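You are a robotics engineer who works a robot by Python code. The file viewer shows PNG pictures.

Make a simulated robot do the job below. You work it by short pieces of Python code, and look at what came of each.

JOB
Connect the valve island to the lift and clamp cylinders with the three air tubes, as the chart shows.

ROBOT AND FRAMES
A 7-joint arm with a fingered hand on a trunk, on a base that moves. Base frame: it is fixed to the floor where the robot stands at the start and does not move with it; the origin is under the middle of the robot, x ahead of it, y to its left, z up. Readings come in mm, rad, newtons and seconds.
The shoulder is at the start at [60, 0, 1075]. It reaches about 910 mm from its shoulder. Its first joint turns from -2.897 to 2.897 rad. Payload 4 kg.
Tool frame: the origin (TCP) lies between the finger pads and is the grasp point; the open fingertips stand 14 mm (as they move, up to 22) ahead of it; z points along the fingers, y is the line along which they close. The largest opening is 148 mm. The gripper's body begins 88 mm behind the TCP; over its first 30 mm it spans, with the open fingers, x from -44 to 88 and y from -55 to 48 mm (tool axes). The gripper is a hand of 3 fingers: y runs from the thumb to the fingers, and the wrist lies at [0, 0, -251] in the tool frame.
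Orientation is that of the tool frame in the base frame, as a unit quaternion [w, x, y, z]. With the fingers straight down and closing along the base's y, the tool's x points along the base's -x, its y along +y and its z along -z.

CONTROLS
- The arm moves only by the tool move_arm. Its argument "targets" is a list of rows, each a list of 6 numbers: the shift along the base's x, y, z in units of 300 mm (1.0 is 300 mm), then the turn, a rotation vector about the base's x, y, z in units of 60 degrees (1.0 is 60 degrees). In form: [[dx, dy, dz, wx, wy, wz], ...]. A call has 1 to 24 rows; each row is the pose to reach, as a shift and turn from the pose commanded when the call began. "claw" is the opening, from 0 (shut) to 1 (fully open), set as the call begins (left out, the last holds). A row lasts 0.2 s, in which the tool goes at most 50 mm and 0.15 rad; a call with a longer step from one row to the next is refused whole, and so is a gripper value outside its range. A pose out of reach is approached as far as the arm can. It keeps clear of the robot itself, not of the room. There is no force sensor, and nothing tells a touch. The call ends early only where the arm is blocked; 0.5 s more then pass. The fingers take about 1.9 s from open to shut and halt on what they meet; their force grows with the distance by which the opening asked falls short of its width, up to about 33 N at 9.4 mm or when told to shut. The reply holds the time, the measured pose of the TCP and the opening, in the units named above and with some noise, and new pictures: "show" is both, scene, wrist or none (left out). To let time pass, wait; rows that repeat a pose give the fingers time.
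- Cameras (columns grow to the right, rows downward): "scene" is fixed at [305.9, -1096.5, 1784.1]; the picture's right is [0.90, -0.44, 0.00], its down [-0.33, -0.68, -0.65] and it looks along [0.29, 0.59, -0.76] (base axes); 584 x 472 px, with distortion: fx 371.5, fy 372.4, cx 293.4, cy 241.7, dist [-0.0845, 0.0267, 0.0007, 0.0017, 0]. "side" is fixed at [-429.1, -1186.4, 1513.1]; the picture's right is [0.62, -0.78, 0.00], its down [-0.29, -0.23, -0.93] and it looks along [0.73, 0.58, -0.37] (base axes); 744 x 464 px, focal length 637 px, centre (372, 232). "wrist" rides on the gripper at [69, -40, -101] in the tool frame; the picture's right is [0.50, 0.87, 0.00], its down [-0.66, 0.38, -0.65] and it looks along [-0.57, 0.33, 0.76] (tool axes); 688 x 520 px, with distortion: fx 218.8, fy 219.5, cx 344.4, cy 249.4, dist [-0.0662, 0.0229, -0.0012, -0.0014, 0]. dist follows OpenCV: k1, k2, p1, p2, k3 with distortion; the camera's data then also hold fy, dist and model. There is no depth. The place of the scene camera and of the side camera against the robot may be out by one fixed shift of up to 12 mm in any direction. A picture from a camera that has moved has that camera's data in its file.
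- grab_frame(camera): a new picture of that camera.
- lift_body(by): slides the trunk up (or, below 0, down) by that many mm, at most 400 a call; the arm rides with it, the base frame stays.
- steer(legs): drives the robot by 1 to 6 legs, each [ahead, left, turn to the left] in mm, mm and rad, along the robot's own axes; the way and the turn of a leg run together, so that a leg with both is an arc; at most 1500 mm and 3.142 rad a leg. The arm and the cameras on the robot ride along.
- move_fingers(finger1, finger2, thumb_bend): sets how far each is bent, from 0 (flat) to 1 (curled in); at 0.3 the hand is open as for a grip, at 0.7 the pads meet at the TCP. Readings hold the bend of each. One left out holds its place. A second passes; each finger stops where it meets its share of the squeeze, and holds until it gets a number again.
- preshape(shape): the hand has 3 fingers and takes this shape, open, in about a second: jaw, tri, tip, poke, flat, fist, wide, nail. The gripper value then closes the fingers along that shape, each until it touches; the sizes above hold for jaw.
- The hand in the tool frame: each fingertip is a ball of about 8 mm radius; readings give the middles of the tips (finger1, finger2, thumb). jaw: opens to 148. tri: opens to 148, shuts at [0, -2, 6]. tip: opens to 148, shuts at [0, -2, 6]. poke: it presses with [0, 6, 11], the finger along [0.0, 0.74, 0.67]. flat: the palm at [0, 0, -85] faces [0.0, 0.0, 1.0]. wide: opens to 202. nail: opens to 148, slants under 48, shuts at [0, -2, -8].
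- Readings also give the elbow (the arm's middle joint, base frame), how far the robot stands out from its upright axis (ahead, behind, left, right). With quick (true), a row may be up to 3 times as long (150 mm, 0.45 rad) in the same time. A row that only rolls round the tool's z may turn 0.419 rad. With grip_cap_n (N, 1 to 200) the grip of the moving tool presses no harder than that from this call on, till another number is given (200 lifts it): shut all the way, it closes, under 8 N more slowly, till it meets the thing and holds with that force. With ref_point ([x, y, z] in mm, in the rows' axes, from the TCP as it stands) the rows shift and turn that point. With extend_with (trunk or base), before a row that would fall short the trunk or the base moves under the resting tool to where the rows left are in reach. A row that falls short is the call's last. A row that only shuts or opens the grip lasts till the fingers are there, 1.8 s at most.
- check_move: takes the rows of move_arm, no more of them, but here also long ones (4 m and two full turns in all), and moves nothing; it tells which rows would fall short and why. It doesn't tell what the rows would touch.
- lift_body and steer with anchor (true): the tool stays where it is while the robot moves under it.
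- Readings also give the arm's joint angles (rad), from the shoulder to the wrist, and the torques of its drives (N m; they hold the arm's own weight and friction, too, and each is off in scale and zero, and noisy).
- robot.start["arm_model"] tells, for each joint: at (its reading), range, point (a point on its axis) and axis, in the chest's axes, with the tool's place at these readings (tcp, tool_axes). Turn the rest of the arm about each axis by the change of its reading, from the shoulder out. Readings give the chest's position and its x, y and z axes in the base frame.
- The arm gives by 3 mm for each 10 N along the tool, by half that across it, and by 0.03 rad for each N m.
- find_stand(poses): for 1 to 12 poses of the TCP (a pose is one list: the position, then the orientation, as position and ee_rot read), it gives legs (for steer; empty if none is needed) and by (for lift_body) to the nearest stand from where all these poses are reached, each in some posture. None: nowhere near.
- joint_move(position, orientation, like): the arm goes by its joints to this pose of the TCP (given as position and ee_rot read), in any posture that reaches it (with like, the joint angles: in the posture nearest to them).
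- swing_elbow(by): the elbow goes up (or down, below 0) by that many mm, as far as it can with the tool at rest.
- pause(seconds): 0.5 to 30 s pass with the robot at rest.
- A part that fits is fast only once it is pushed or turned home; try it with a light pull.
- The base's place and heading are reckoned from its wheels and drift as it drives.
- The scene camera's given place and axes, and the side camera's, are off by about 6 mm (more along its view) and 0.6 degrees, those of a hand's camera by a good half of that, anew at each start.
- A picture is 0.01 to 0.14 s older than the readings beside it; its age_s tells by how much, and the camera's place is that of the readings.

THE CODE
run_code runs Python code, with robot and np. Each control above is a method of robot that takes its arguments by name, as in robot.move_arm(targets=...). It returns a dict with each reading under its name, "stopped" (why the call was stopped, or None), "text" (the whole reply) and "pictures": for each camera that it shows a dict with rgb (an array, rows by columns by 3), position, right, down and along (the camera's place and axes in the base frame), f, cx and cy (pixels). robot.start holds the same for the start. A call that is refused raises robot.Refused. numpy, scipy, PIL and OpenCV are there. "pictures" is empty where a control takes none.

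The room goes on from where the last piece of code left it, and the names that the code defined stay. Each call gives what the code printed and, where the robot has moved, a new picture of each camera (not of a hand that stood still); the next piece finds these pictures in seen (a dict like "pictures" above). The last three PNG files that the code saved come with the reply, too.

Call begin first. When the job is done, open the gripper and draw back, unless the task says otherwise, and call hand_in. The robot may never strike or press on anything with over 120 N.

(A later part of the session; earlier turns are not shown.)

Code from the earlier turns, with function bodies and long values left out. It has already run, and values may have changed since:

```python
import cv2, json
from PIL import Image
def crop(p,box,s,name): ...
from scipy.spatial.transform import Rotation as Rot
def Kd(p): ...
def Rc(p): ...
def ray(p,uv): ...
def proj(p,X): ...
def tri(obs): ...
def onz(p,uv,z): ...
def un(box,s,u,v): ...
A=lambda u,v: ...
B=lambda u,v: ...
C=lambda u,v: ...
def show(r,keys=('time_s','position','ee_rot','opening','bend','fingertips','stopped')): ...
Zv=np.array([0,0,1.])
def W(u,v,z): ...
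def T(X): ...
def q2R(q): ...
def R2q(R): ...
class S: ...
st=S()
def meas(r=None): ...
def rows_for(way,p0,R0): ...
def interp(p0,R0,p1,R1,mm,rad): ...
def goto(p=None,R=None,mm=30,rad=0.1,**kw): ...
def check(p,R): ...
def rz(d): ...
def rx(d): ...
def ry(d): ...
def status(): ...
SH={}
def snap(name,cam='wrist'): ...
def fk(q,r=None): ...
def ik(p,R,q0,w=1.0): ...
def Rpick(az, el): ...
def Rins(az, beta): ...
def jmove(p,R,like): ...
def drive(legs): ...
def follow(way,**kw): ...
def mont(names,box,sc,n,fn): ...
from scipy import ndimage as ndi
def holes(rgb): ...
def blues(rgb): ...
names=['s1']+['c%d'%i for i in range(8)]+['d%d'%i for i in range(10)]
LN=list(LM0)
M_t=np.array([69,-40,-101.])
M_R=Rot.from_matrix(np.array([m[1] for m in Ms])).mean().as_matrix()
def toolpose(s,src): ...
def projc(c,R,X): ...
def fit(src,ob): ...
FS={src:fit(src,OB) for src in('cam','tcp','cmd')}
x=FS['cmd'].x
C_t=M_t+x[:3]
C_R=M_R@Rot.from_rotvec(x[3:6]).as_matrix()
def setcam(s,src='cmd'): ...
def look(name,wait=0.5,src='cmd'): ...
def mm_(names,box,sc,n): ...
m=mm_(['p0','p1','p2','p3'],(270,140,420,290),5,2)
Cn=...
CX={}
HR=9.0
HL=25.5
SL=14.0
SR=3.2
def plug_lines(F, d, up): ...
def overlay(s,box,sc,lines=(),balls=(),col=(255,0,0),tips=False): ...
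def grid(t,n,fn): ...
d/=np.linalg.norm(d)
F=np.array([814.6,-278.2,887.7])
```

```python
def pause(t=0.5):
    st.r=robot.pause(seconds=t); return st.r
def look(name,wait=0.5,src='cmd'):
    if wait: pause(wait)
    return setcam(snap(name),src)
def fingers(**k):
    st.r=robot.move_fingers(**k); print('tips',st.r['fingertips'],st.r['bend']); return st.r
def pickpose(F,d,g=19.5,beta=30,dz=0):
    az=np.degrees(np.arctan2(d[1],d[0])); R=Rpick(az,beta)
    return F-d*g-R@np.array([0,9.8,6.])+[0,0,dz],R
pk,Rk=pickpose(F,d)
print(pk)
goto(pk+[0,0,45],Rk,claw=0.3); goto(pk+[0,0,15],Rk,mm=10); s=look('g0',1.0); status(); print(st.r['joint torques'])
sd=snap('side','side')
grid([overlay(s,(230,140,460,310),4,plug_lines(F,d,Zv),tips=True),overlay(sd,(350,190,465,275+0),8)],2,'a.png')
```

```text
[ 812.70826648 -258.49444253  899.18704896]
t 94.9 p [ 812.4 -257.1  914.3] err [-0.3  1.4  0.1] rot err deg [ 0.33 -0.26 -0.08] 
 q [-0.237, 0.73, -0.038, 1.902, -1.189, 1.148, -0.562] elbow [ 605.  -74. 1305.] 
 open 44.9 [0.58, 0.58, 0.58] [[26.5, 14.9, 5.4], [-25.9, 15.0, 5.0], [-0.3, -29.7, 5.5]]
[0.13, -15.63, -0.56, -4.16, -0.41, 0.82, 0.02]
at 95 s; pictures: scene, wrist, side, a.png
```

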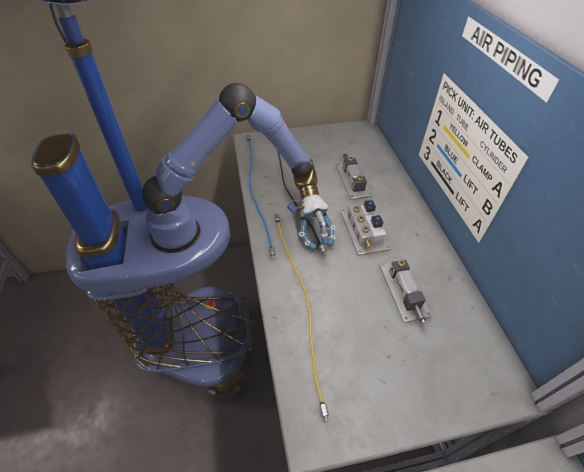

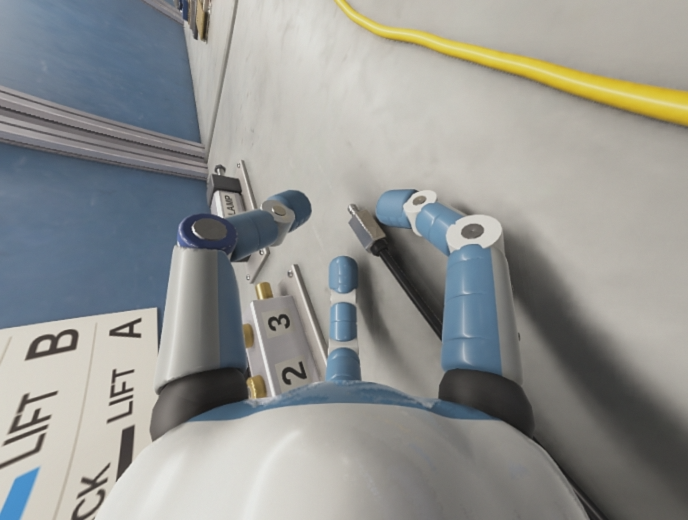

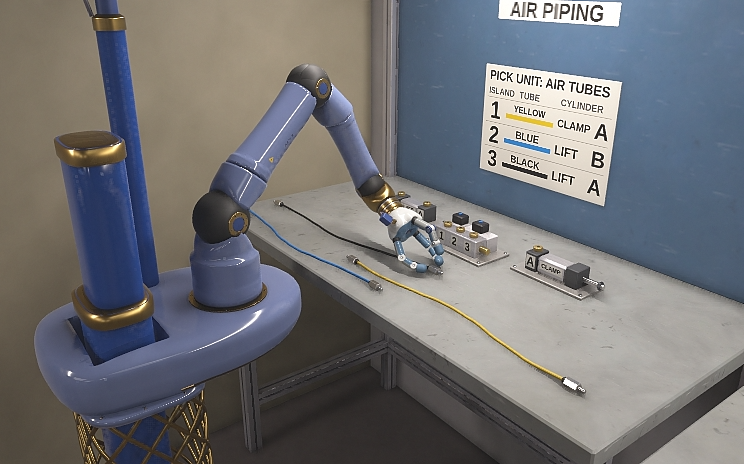

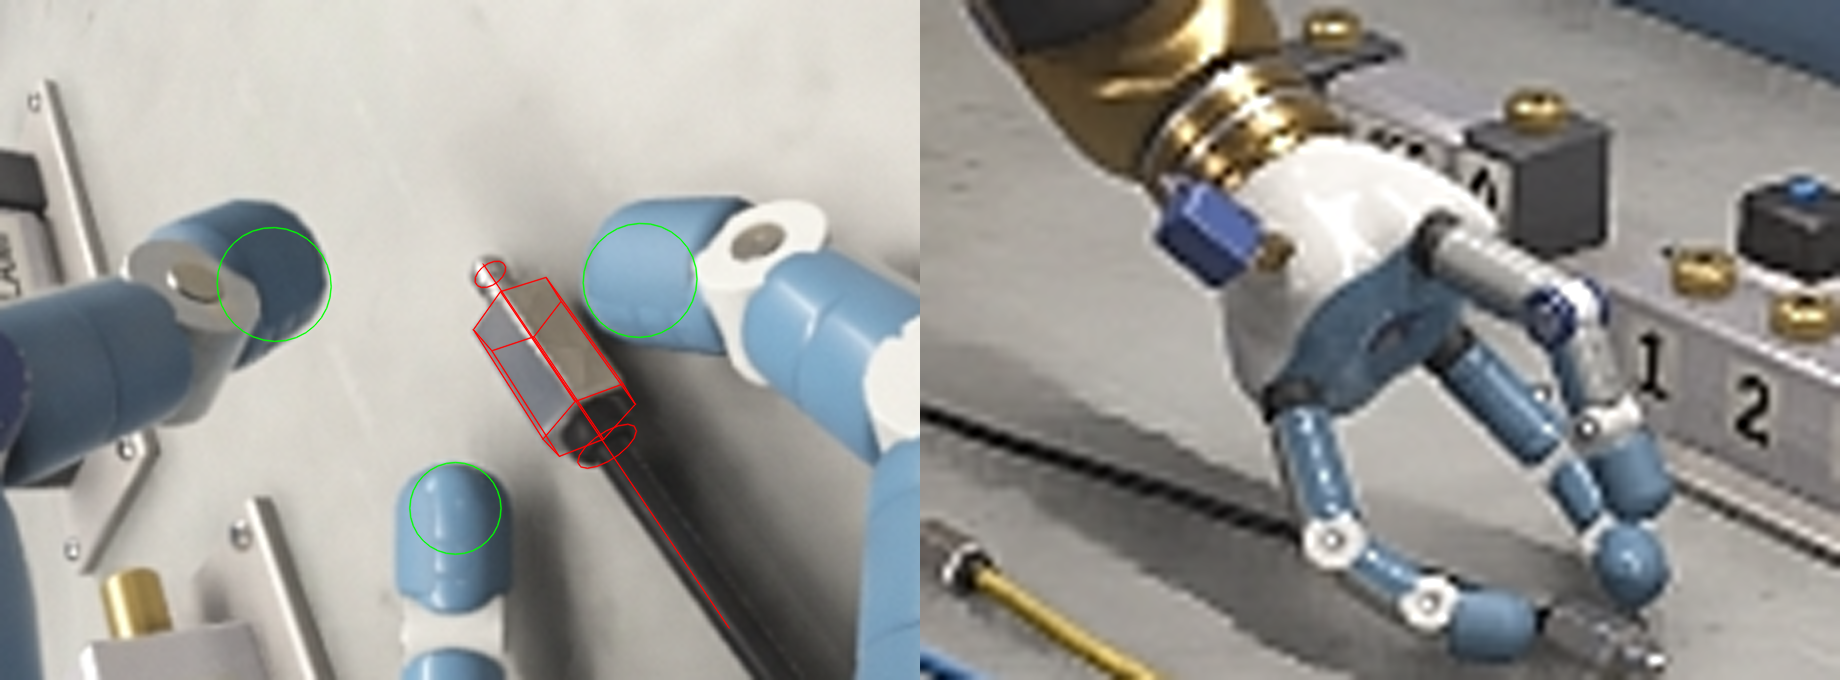

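```python
def jac(q):
    p0,R0,_=fk(q);J=np.zeros((6,7))
    for i in range(7):
        qq=np.array(q,float);qq[i]+=1e-4;p,R,_=fk(qq)
        J[:3,i]=(p-p0)/1e-4/1000;J[3:,i]=Rot.from_matrix(R@R0.T).as_rotvec()/1e-4
    return J
def force(t0):
    # outside force on the tool, from the change of the torques
    J=jac(st.r['joint angles'])[:3];dt=np.array(st.r['joint torques'])-t0
    w=np.array([1,1,1,1.5,3,3,3])
    return -np.linalg.lstsq(J.T*w[:,None],dt*w,rcond=None)[0]
goto(pk+[0,0,9],Rk,mm=3,claw=0.22); pause(1); t0=np.array(st.r['joint torques']); print(st.r['fingertips'])
for dz in (8,7,6,5,4,3,2,1,0):
    goto(pk+[0,0,dz],Rk); s=look('t%d'%dz); f=force(t0)
    print(dz,(s['tp']-st.p).round(1),f.round(1),st.r['joint torques'],st.r['fingertips'])
    if f[2]>5: break
grid([overlay(s,(280,160,420,300),6,plug_lines(F,d,Zv),tips=True)],1,'a.png')
```

```text
[[20.9, 12.4, 6.0], [-20.3, 11.7, 5.8], [-0.3, -24.1, 5.5]]
8 [ 1.2  1.  -0.9] [ 0.1 -0.2 -0.2] [0.09, -16.09, -0.66, -4.11, -0.43, 0.82, 0.01] [[20.9, 12.4, 6.0], [-20.3, 11.7, 5.8], [-0.3, -24.1, 5.5]]
7 [1.2 1.  0.2] [ 0.1 -0.1 -0.1] [0.05, -15.77, -0.74, -4.07, -0.42, 0.85, 0.02] [[20.9, 12.4, 6.0], [-20.3, 11.7, 5.8], [-0.3, -24.1, 5.5]]
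6 [-0.1  2.1 -0.1] [ 0.1 -0.1 -0.2] [0.17, -16.04, -0.65, -4.11, -0.43, 0.83, 0.02] [[20.9, 12.4, 6.0], [-20.3, 11.7, 5.8], [-0.3, -24.1, 5.5]]
5 [1.4 2.  0. ] [ 0.1 -0.  -0. ] [0.12, -15.88, -0.71, -4.02, -0.43, 0.83, 0.0] [[20.9, 12.4, 6.0], [-20.3, 11.7, 5.8], [-0.3, -24.1, 5.5]]
4 [1.6 2.2 0.7] [ 0.1 -0.  -0.1] [0.14, -15.95, -0.77, -4.05, -0.42, 0.85, 0.02] [[20.9, 12.4, 6.0], [-20.3, 11.7, 5.8], [-0.3, -24.1, 5.5]]
3 [-0.2  1.3  0.9] [ 0.1 -0.3 -0.3] [0.1, -16.03, -0.65, -4.23, -0.38, 0.85, -0.02] [[20.9, 12.4, 6.0], [-20.3, 11.7, 5.8], [-0.3, -24.1, 5.5]]
2 [0.  2.2 0.4] [0.3 0.  0.7] [0.14, -15.58, -0.61, -3.81, -0.35, 0.72, -0.02] [[20.7, 12.2, 5.3], [-21.5, 11.9, 6.4], [-0.3, -24.1, 5.5]]
1 [0.3 0.8 1.2] [ 0.2 -0.4  2.8] [0.09, -14.92, -0.15, -3.57, -0.07, 0.24, 0.04] [[20.9, 10.7, 5.8], [-21.1, 11.0, 5.7], [-0.3, -24.1, 5.5]]
0 [0.3 1.1 2.2] [0.4 0.  7.4] [0.27, -12.29, 0.62, -3.06, 0.43, -0.43, -0.02] [[20.9, 10.7, 5.8], [-21.1, 11.0, 5.7], [-0.3, -24.1, 5.5]]
at 105 s; pictures: scene, wrist, side, a.png
```

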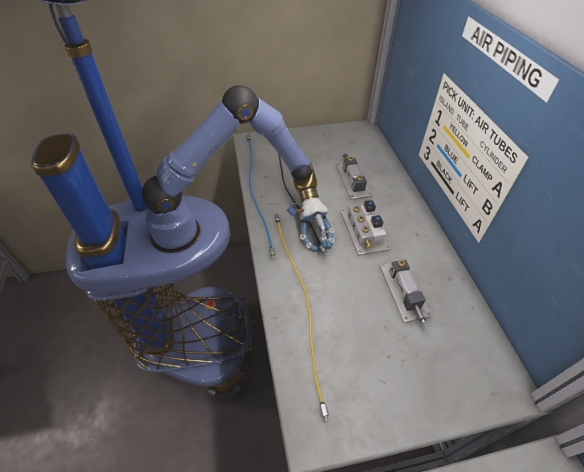

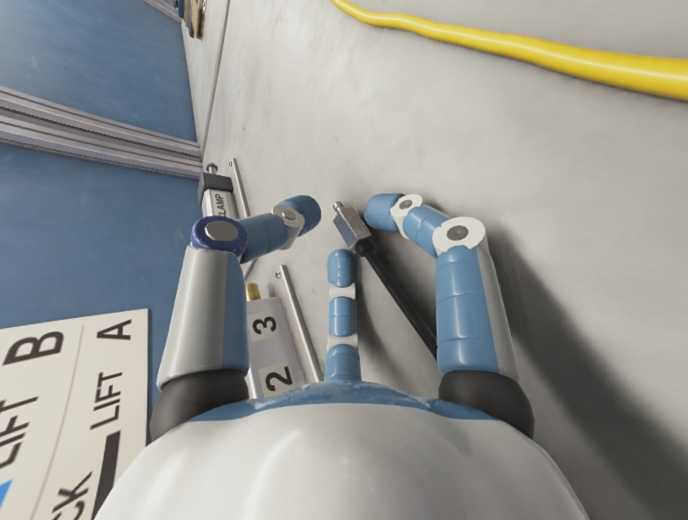

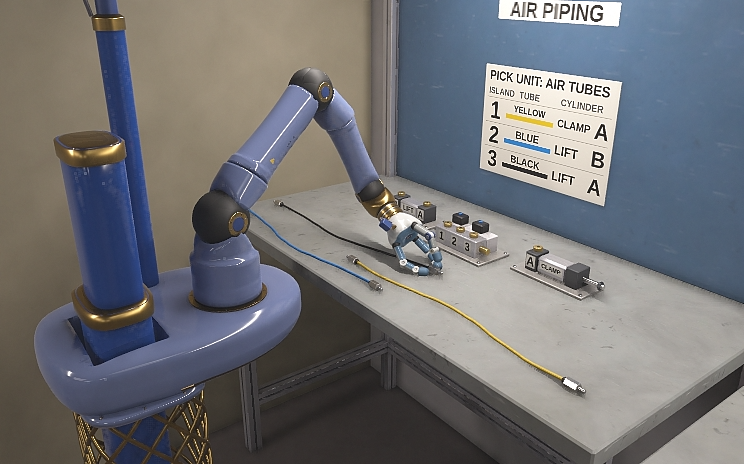

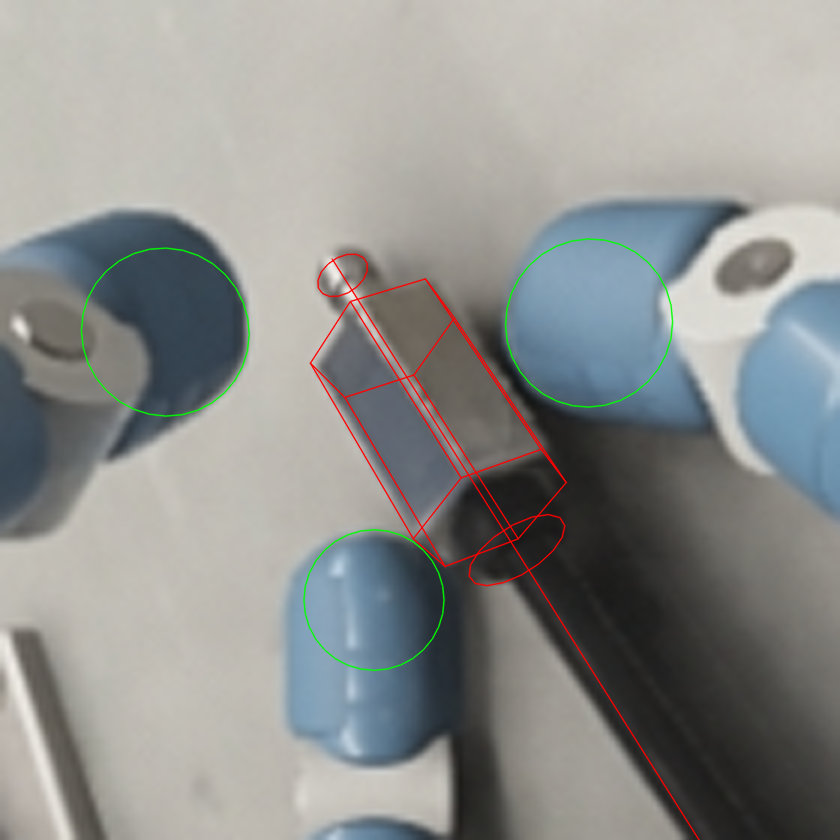

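```python
fingers(finger1=0.70,finger2=0.70); s=look('g1'); print(force(t0).round(1),st.r['fingertips'],st.r['opening'])
grid([overlay(s,(280,160,420,300),6,plug_lines(F,d,Zv),tips=True)],1,'a.png')
```

```text
tips [[14.6, 8.1, 8.7], [-15.7, 8.5, 8.9], [-0.3, -24.1, 5.5]] [0.64, 0.64, 0.61]
[-0.3  0.7  2.7] [[14.8, 7.0, 8.9], [-15.7, 8.5, 8.9], [-0.3, -24.1, 5.5]] 20.1
at 107 s; pictures: scene, wrist, side, a.png
```

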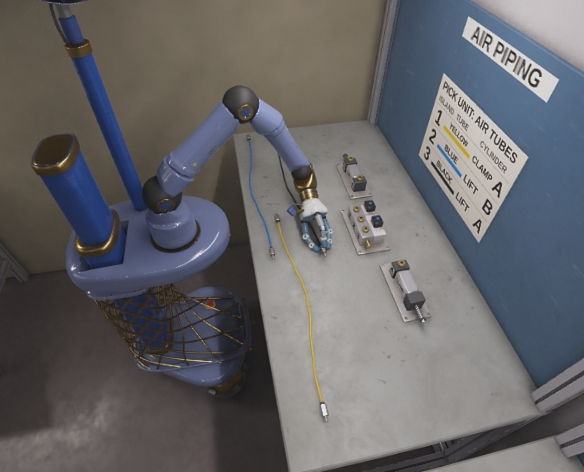

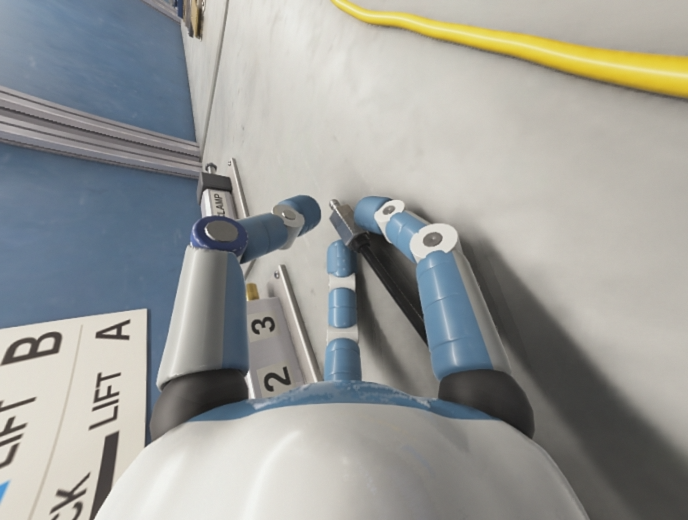

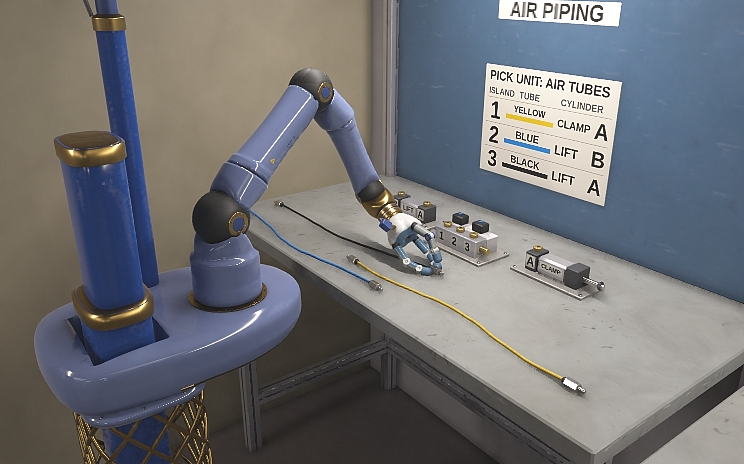

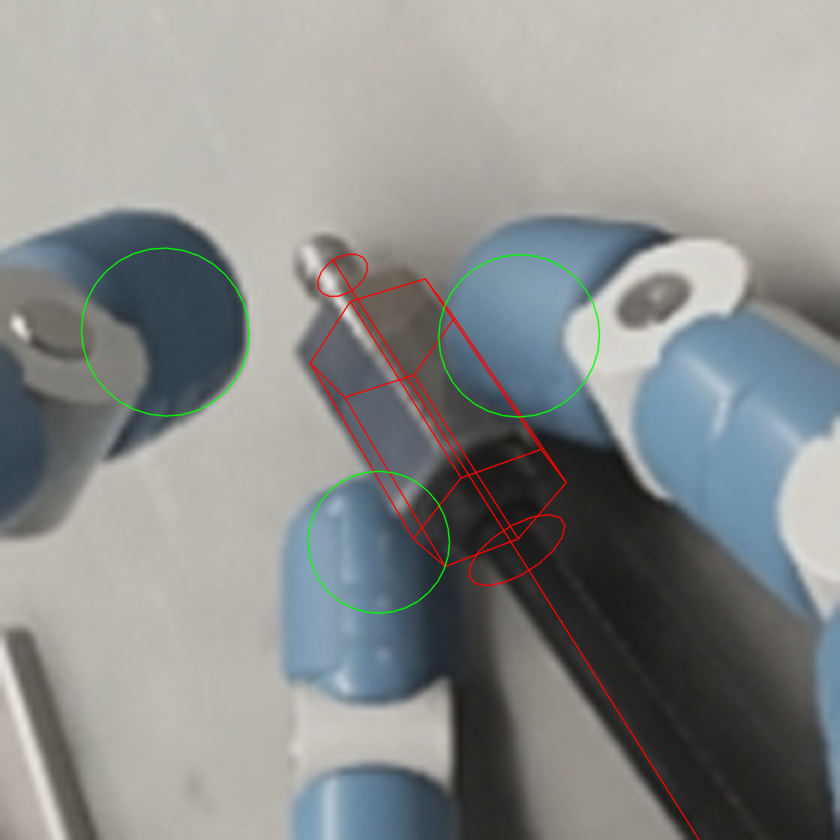

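```python
fingers(thumb_bend=0.70); s1=look('g2'); print(force(t0).round(1),st.r['fingertips'])
goto(pk+[0,0,25],Rk,mm=6); s2=look('g3'); print(force(t0).round(1),st.r['fingertips'])
sd=snap('side','side')
grid([overlay(s1,(280,160,420,300),5,tips=True),overlay(s2,(280,160,420,300),5,tips=True),overlay(sd,(385,215,455,285),10)],3,'a.png')
```

```text
tips [[14.5, 6.1, 11.2], [-15.7, 8.5, 8.9], [0.0, -8.1, 5.6]] [0.64, 0.63, 0.7]
[-0.4  0.5  2.5] [[13.7, 4.6, 12.6], [-15.7, 8.5, 8.9], [0.0, -8.1, 5.6]]
[-0.3  0.4  0.1] [[10.0, 3.2, 13.0], [-16.8, 10.8, 9.7], [-0.3, -8.6, 6.0]]
at 110 s; pictures: scene, wrist, side
```

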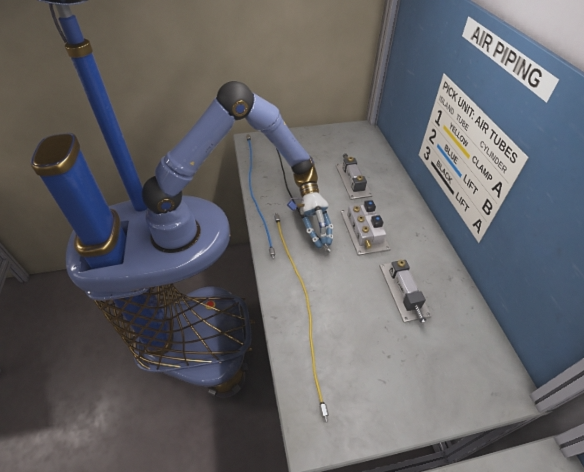

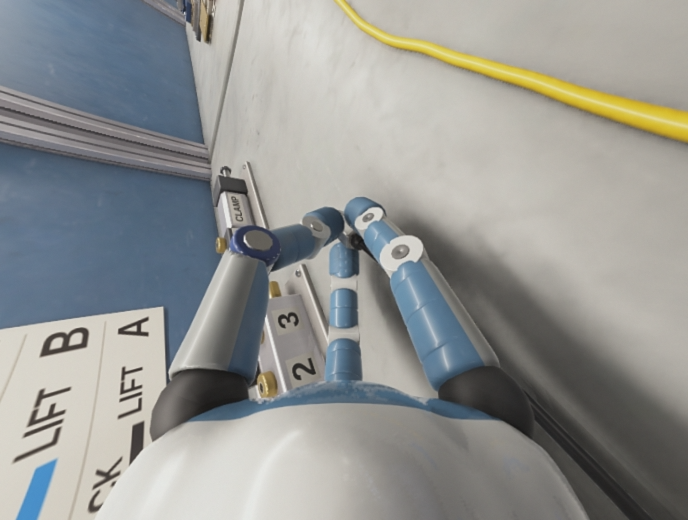

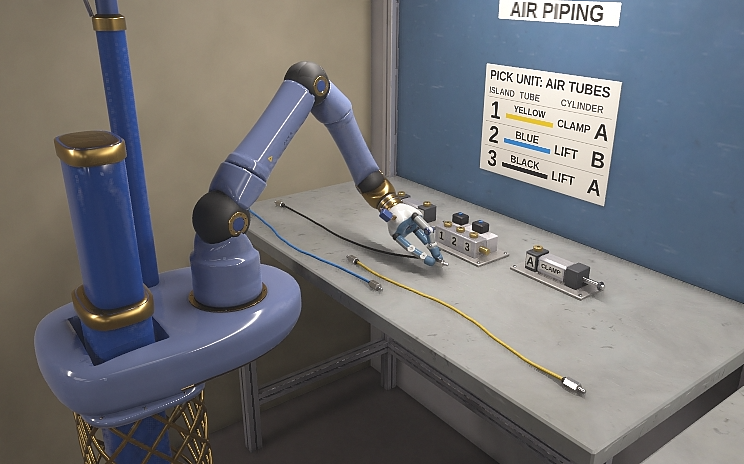

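```python
s3=look('g4',1.0); print(st.r['fingertips'],st.r['bend'])
sd=snap('side','side')
grid([overlay(s1,(280,160,420,300),5,tips=True),overlay(s2,(280,160,420,300),5,tips=True),overlay(s3,(280,160,420,300),5,tips=True),overlay(sd,(385,215,455,285),10)],2,'g4.png')
```

```text
[[10.0, 3.2, 13.0], [-16.8, 10.8, 9.7], [-0.3, -8.6, 6.0]] [0.65, 0.62, 0.7]
at 111 s; pictures: scene, wrist, side, g4.png
```

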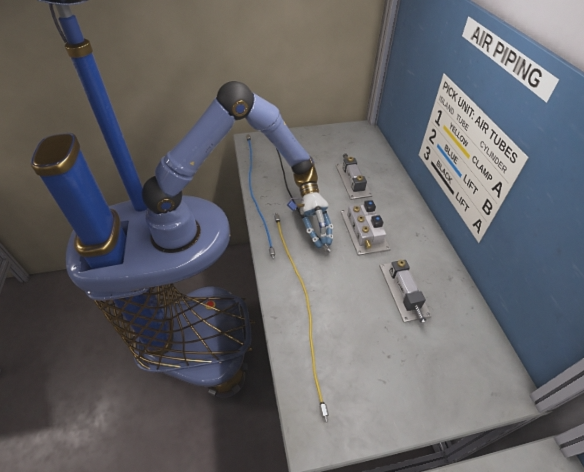

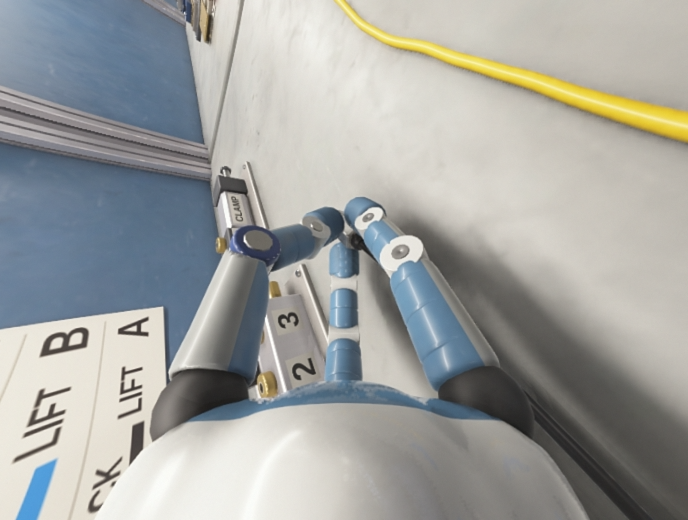

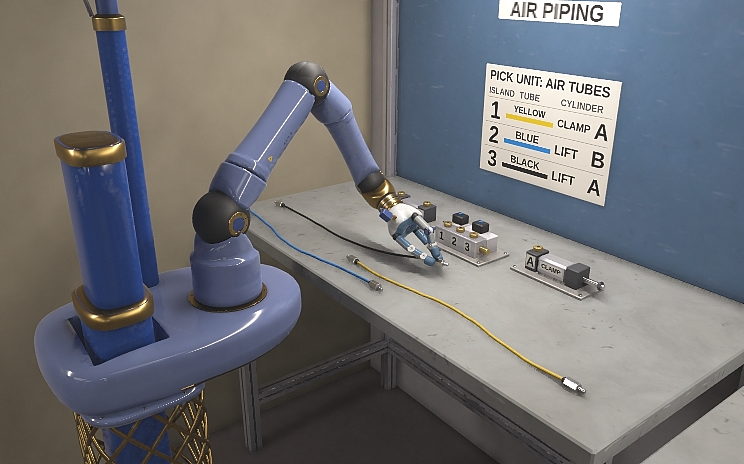

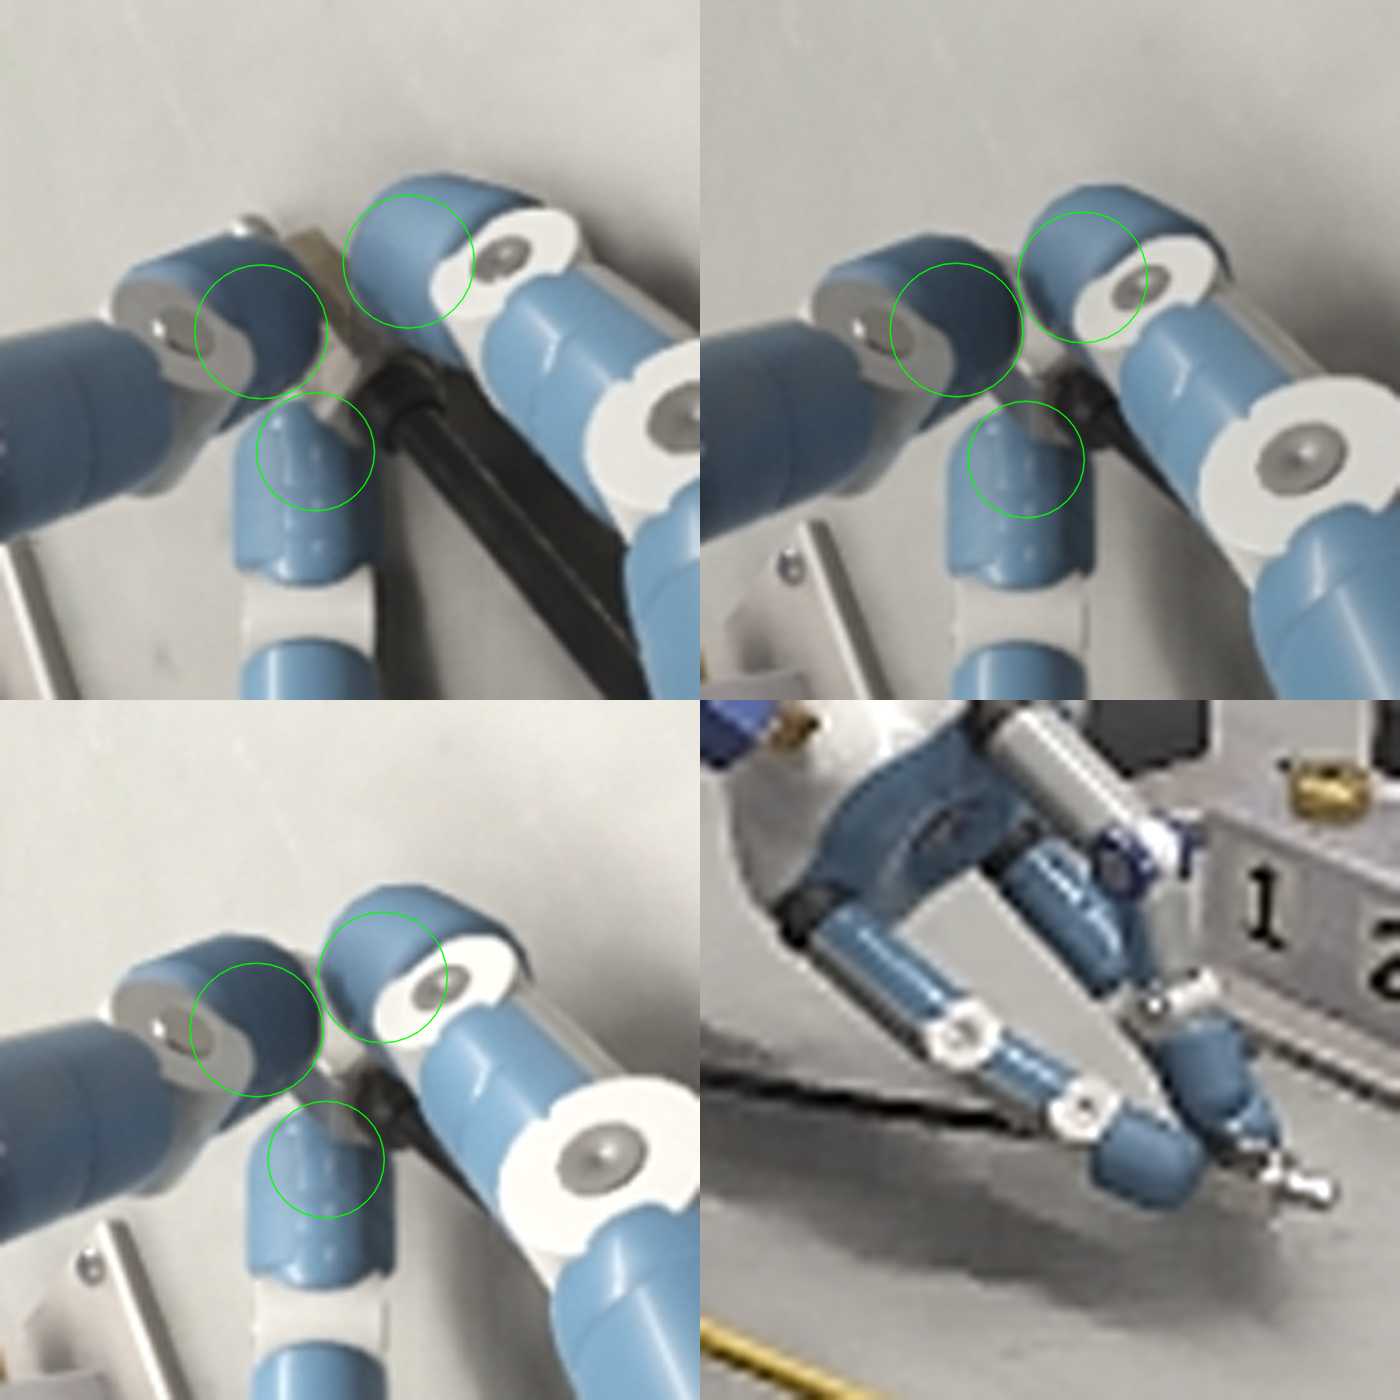

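```python
for dz in (12,8,6,5,4,3,2):
    goto(pk+[0,0,dz],Rk,mm=5); pause(); f=force(t0); print(dz,f.round(1))
    if f[2]>1.5: break
goto(claw=0.3); pause(1.0); print(st.r['fingertips'],force(t0).round(1))
goto(pk+[0,0,15],Rk,mm=5); s=look('h0')
cnt=[0]
def out(t,n):
    cnt[0]+=1; grid(t,n,'o%d.png'%cnt[0])
out([overlay(s,(280,150,420,290),6,plug_lines(F,d,Zv),tips=True)],1)
```

```text
12 [ 0.   0.1 -0.2]
8 [ 0.2 -0.2 -0.6]
6 [ 0.2 -0.2 -0.4]
5 [ 0.2 -0.1 -0.4]
4 [ 0.  -0.1  0.2]
3 [-0.   0.2  1.5]
2 [0.1 0.  2.6]
[[25.7, 15.4, 6.1], [-30.1, 15.3, 7.2], [-0.5, -29.5, 5.6]] [ 0.   3.6 12. ]
at 123 s; pictures: scene, wrist, side, o1.png
```

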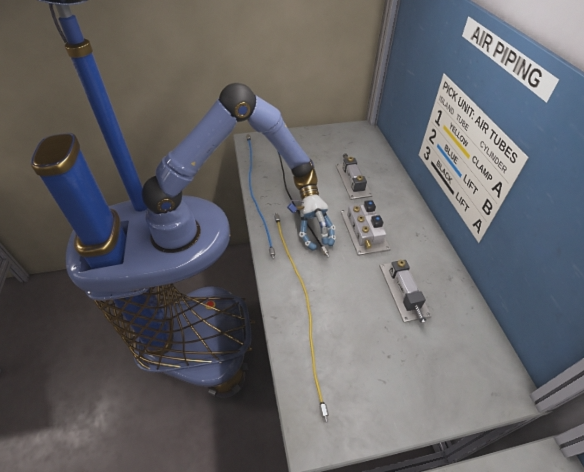

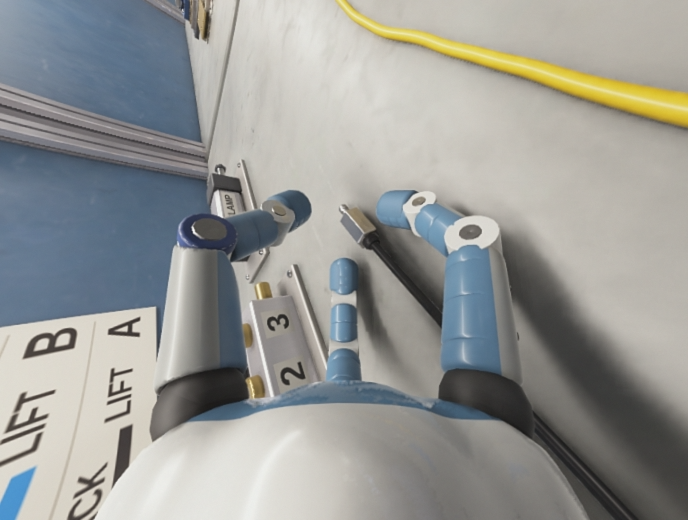

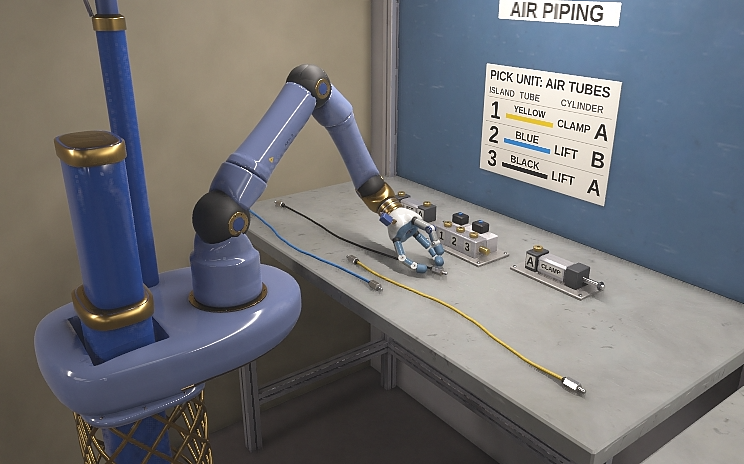

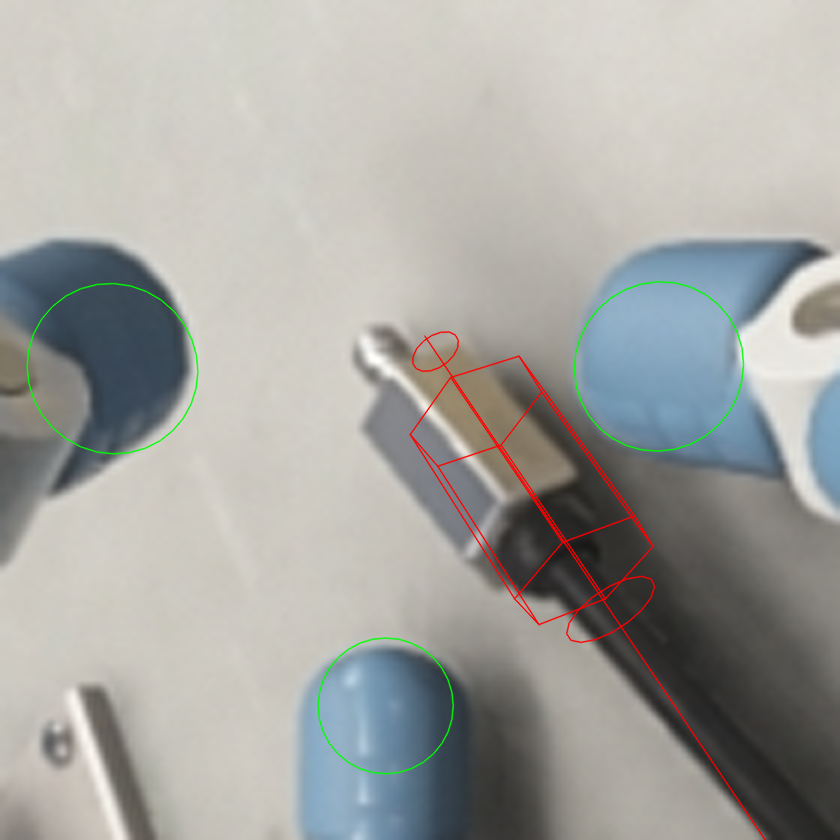

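```python
from scipy.optimize import minimize
def plug_edges(F,d,up,cam,tube=8):
    d=d/np.linalg.norm(d);up=up-d*(up@d);up/=np.linalg.norm(up);sd=np.cross(up,d)
    rad=lambda a:np.cos(a)*sd+np.sin(a)*up
    E=[]
    vis=[(cam-(F-d*HL/2+rad(np.pi/3*(i+.5))*HR*.866))@rad(np.pi/3*(i+.5))>0 for i in range(6)]
    vf=(cam-F)@d>0; vr=(cam-(F-d*HL))@d<0
    for i in range(6):
        a,b=rad(np.pi/3*i)*HR,rad(np.pi/3*(i+1))*HR
        if vis[i] or vis[i-1]: E.append((F+a,F+a-d*HL))
        if vis[i] or vf: E.append((F+a,F+b))
        if vis[i] or vr: E.append((F+a-d*HL,F+b-d*HL))
    v=cam-F;v/=np.linalg.norm(v);n=np.cross(v,d);n/=np.linalg.norm(n);ca=v@d;sa=np.sqrt(1-ca*ca)
    hid=max(0,-ca/sa*8);hid2=max(0,ca/sa*8)
    for sg in(1,-1):
        if hid<SL-4:E.append((F+d*hid+sg*n*SR,F+d*(SL-3)+sg*n*SR))
        if hid2<5:E.append((F-d*(HL+hid2)+sg*n*5.5,F-d*(HL+5.5)+sg*n*5.5))
        E.append((F-d*(HL+6+hid2)+sg*n*3,F-d*(HL+6+tube+hid2)+sg*n*3))
    e=np.cross(n,v);e*=np.sign(e@d);c=F+d*(SL-3.2)
    A_=np.linspace(0,np.pi,5)
    for a,b in zip(A_[:-1],A_[1:]): E.append((c+SR*(np.cos(a)*n+np.sin(a)*e),c+SR*(np.cos(b)*n+np.sin(b)*e)))
    return E
def prep(s,sig):
    key='G%g'%sig
    if key not in s:
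        f=s['rgb'].astype(float);g=ndi.gaussian_filter(f,(sig,sig,0))
        gx=np.gradient(g,axis=1);gy=np.gradient(g,axis=0)
        blue=((f[...,2]-f[...,0])>0.22*f[...,2]+4)&((f[...,1]-f[...,0])>0.12*f[...,1])&((f[...,2]-f[...,0])<0.62*f[...,2])
        blue=ndi.binary_dilation(ndi.binary_opening(blue,iterations=2),iterations=2)
        s[key]=(gx*sig,gy*sig,ndi.gaussian_filter((~blue).astype(float),0.7))
    return s[key]
def escore(s,F,d,up,sig):
    gx,gy,ok=prep(s,sig);E=np.array(plug_edges(F,d,up,s['position']))
    uv=proj(s,E.reshape(-1,3)).reshape(-1,2,2);t=np.linspace(.08,.92,8)[None,:,None]
    P=uv[:,:1]*(1-t)+uv[:,1:]*t;D=uv[:,1]-uv[:,0];L=np.linalg.norm(D,axis=1)+1e-9;N=np.c_[-D[:,1],D[:,0]]/L[:,None]
    co=[P[...,1].ravel(),P[...,0].ravel()];Nn=np.repeat(N,8,0)
    g=np.array([ndi.map_coordinates(gx[...,c],co,order=1)*Nn[:,0]+ndi.map_coordinates(gy[...,c],co,order=1)*Nn[:,1] for c in range(3)])
    g=np.sqrt((g**2).mean(0));g=g/(g+8)
    o=ndi.map_coordinates(ok,co,order=1)
    return ((g*o+0.3*(1-o))*np.repeat(L,8)).sum()/8/np.sqrt(L.sum())
ZP=887.7
def fit_table(ss,F,d,free_z=False):
    def un_(x):
        a=x[2]/15; d=np.array([np.cos(a),np.sin(a),0]);c=np.array([x[0],x[1],x[3] if free_z else ZP]);return c+d*8,d
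    c=F-d*8;x=np.array([c[0],c[1],np.arctan2(d[1],d[0])*15]+([F[2]] if free_z else []))
    for sig in(1.6,0.8):
        f=lambda x:-sum(escore(s,*un_(x),Zv,sig) for s in ss)
        x=minimize(f,x,method='Nelder-Mead',options=dict(initial_simplex=np.vstack([x,x+np.eye(len(x))*sig*.6]),xatol=.03,fatol=1e-3)).x
    return un_(x)
def init_table(s,tip,tube):
    a=onz(s,tip,ZP);b=onz(s,tube,ZP);d=(a-b)/np.linalg.norm(a-b);print('len',np.linalg.norm(a-b).round(1))
    return (a+b)/2+d*((HL+5.5+SL-3.2)/2-(SL-3.2)),d
def vis_lines(s,F,d,up): return [np.array(e) for e in plug_edges(F,d,up,s['position'])]
F1,d1=fit_table([SH[k] for k in('p0','p1','p2','p3')],F,d,True);print(F1,d1)
bx=(280,150,420,290)
F,d=init_table(s,un(bx,6,380,350),un(bx,6,558,562));print(F,d)
F,d=fit_table([s],F,d);print(F,d)
out([overlay(s,(310,180,400,270),8,vis_lines(s,F,d,Zv)),overlay(SH['p1'],(290,170,380,260),8,vis_lines(SH['p1'],F1,d1,Zv))],2)
```

```text
[ 815.28337615 -278.31310766  887.33072287] [ 0.11908225 -0.99288439  0.        ]
len 41.3
[ 820.98340641 -286.10856904  887.7       ] [ 0.20519429 -0.97872126  0.        ]
[ 820.16140208 -285.29512107  887.7       ] [ 0.18251503 -0.98320306  0.        ]
at 123 s; pictures: o2.png
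```

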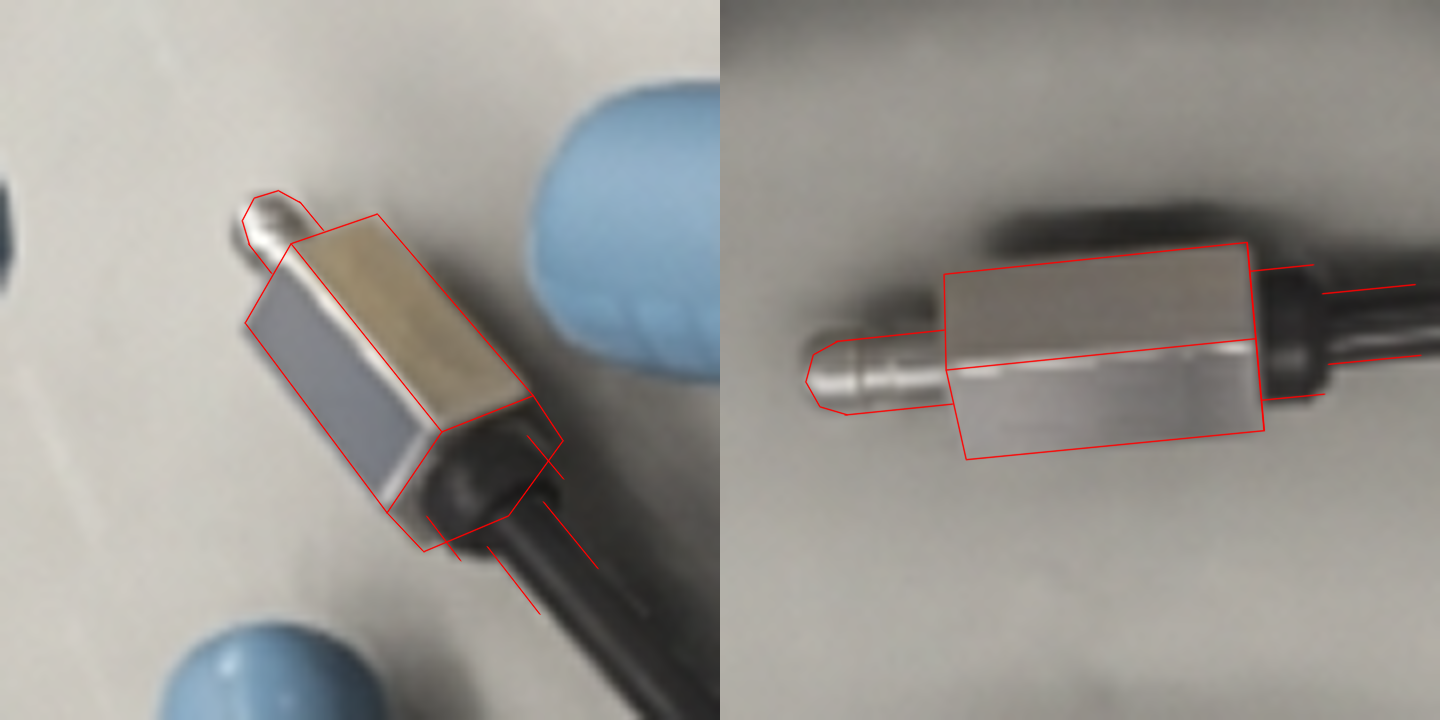

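```python
SR=3.5;SL=14.5;HL=26.0
def descend(F,d,g=19.0,beta=30,cap=12,ft=5):
    global t0,pk,Rk
    pk,Rk=pickpose(F,d,g,beta)
    goto(pk+[0,0,12],Rk,mm=10,claw=0.22,grip_cap_n=cap);goto(pk+[0,0,6],Rk,mm=3); pause(1); t0=np.array(st.r['joint torques'])
    for dz in (3,2,1,0.3,-0.5,-1.3):
        goto(pk+[0,0,dz],Rk); pause(); f=force(t0); print(dz,f.round(1),end='; ')
        if f[2]>ft: break
    print()
descend(F,d)
fingers(finger1=0.70,finger2=0.70); s1=look('h1'); print(force(t0).round(1),st.r['fingertips'])
pause(2);print(force(t0).round(1),st.r['fingertips'])
out([overlay(s1,(280,150,420,290),6,vis_lines(s1,F,d,Zv),tips=True)],1)
```

```text
3 [ 0.1 -0.1  0. ]; 2 [ 0.1 -0.2  1.1]; 1 [-0.4  0.2  3. ]; 0.3 [-0.2 -0.4  4.7]; -0.5 [ 0.1 -0.3  7.1]; 
tips [[18.6, 8.0, 8.0], [-19.0, 7.8, 8.3], [-0.3, -23.5, 5.8]] [0.62, 0.63, 0.61]
[-0.1  0.5  2.1] [[18.6, 8.0, 8.0], [-19.0, 7.8, 8.3], [-0.3, -23.5, 5.8]]
[-0.3  0.6  2. ] [[18.6, 8.0, 8.0], [-19.0, 7.8, 8.3], [-0.3, -23.5, 5.8]]
at 134 s; pictures: scene, wrist, side, o3.png
```

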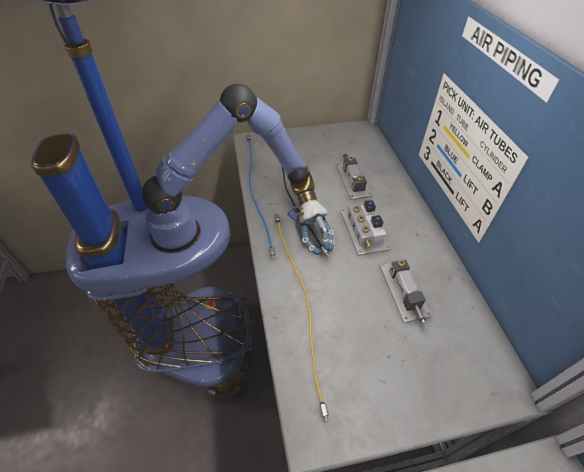

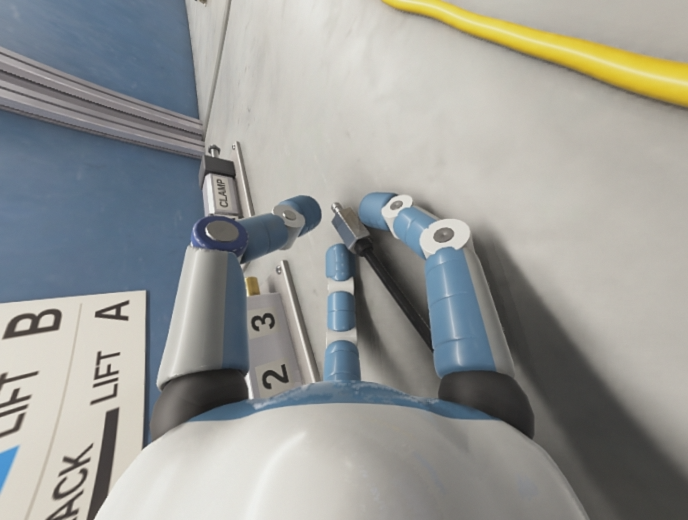

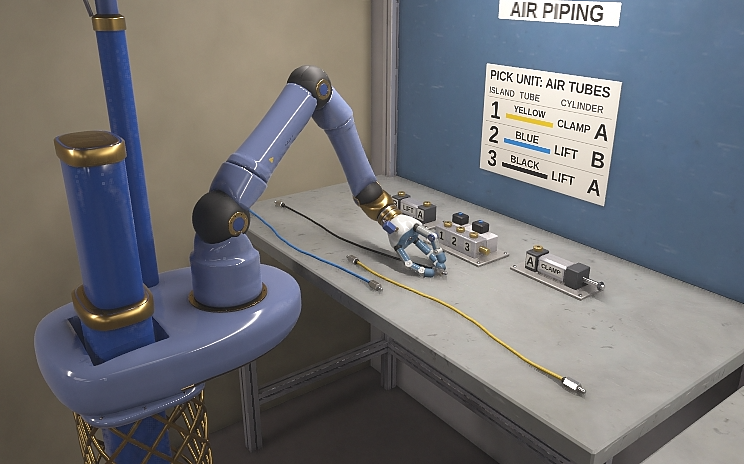

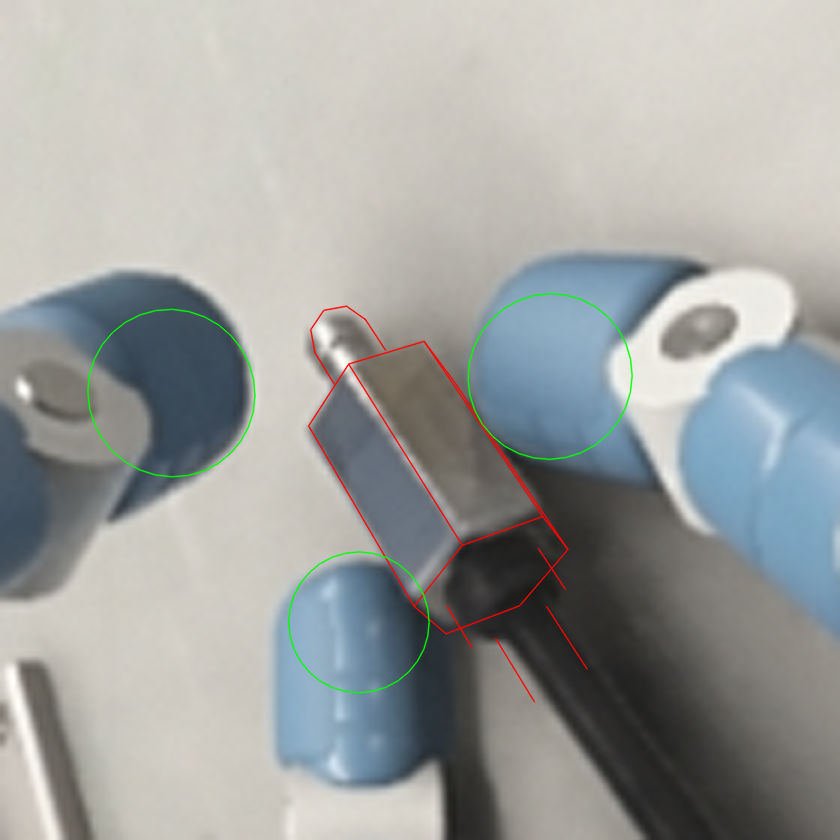

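```python
goto(pk+[0,0,0],Rk,grip_cap_n=18)
fingers(finger1=0.70,finger2=0.70); s1=look('h1'); print(force(t0).round(1),st.r['fingertips'])
pause(2);print(force(t0).round(1),st.r['fingertips'])
out([overlay(s1,(280,150,420,290),6,vis_lines(s1,F,d,Zv),tips=True)],1)
```

```text
tips [[14.0, 6.1, 9.2], [-15.6, 7.5, 10.5], [-0.3, -23.5, 5.8]] [0.65, 0.63, 0.61]
[0.5 0.6 2.9] [[14.0, 6.1, 9.2], [-15.6, 7.5, 10.5], [-0.3, -23.5, 5.8]]
[0.5 0.5 2.7] [[14.0, 6.1, 9.2], [-15.6, 7.5, 10.5], [-0.3, -23.5, 5.8]]
at 138 s; pictures: scene, wrist, side, o4.png
```

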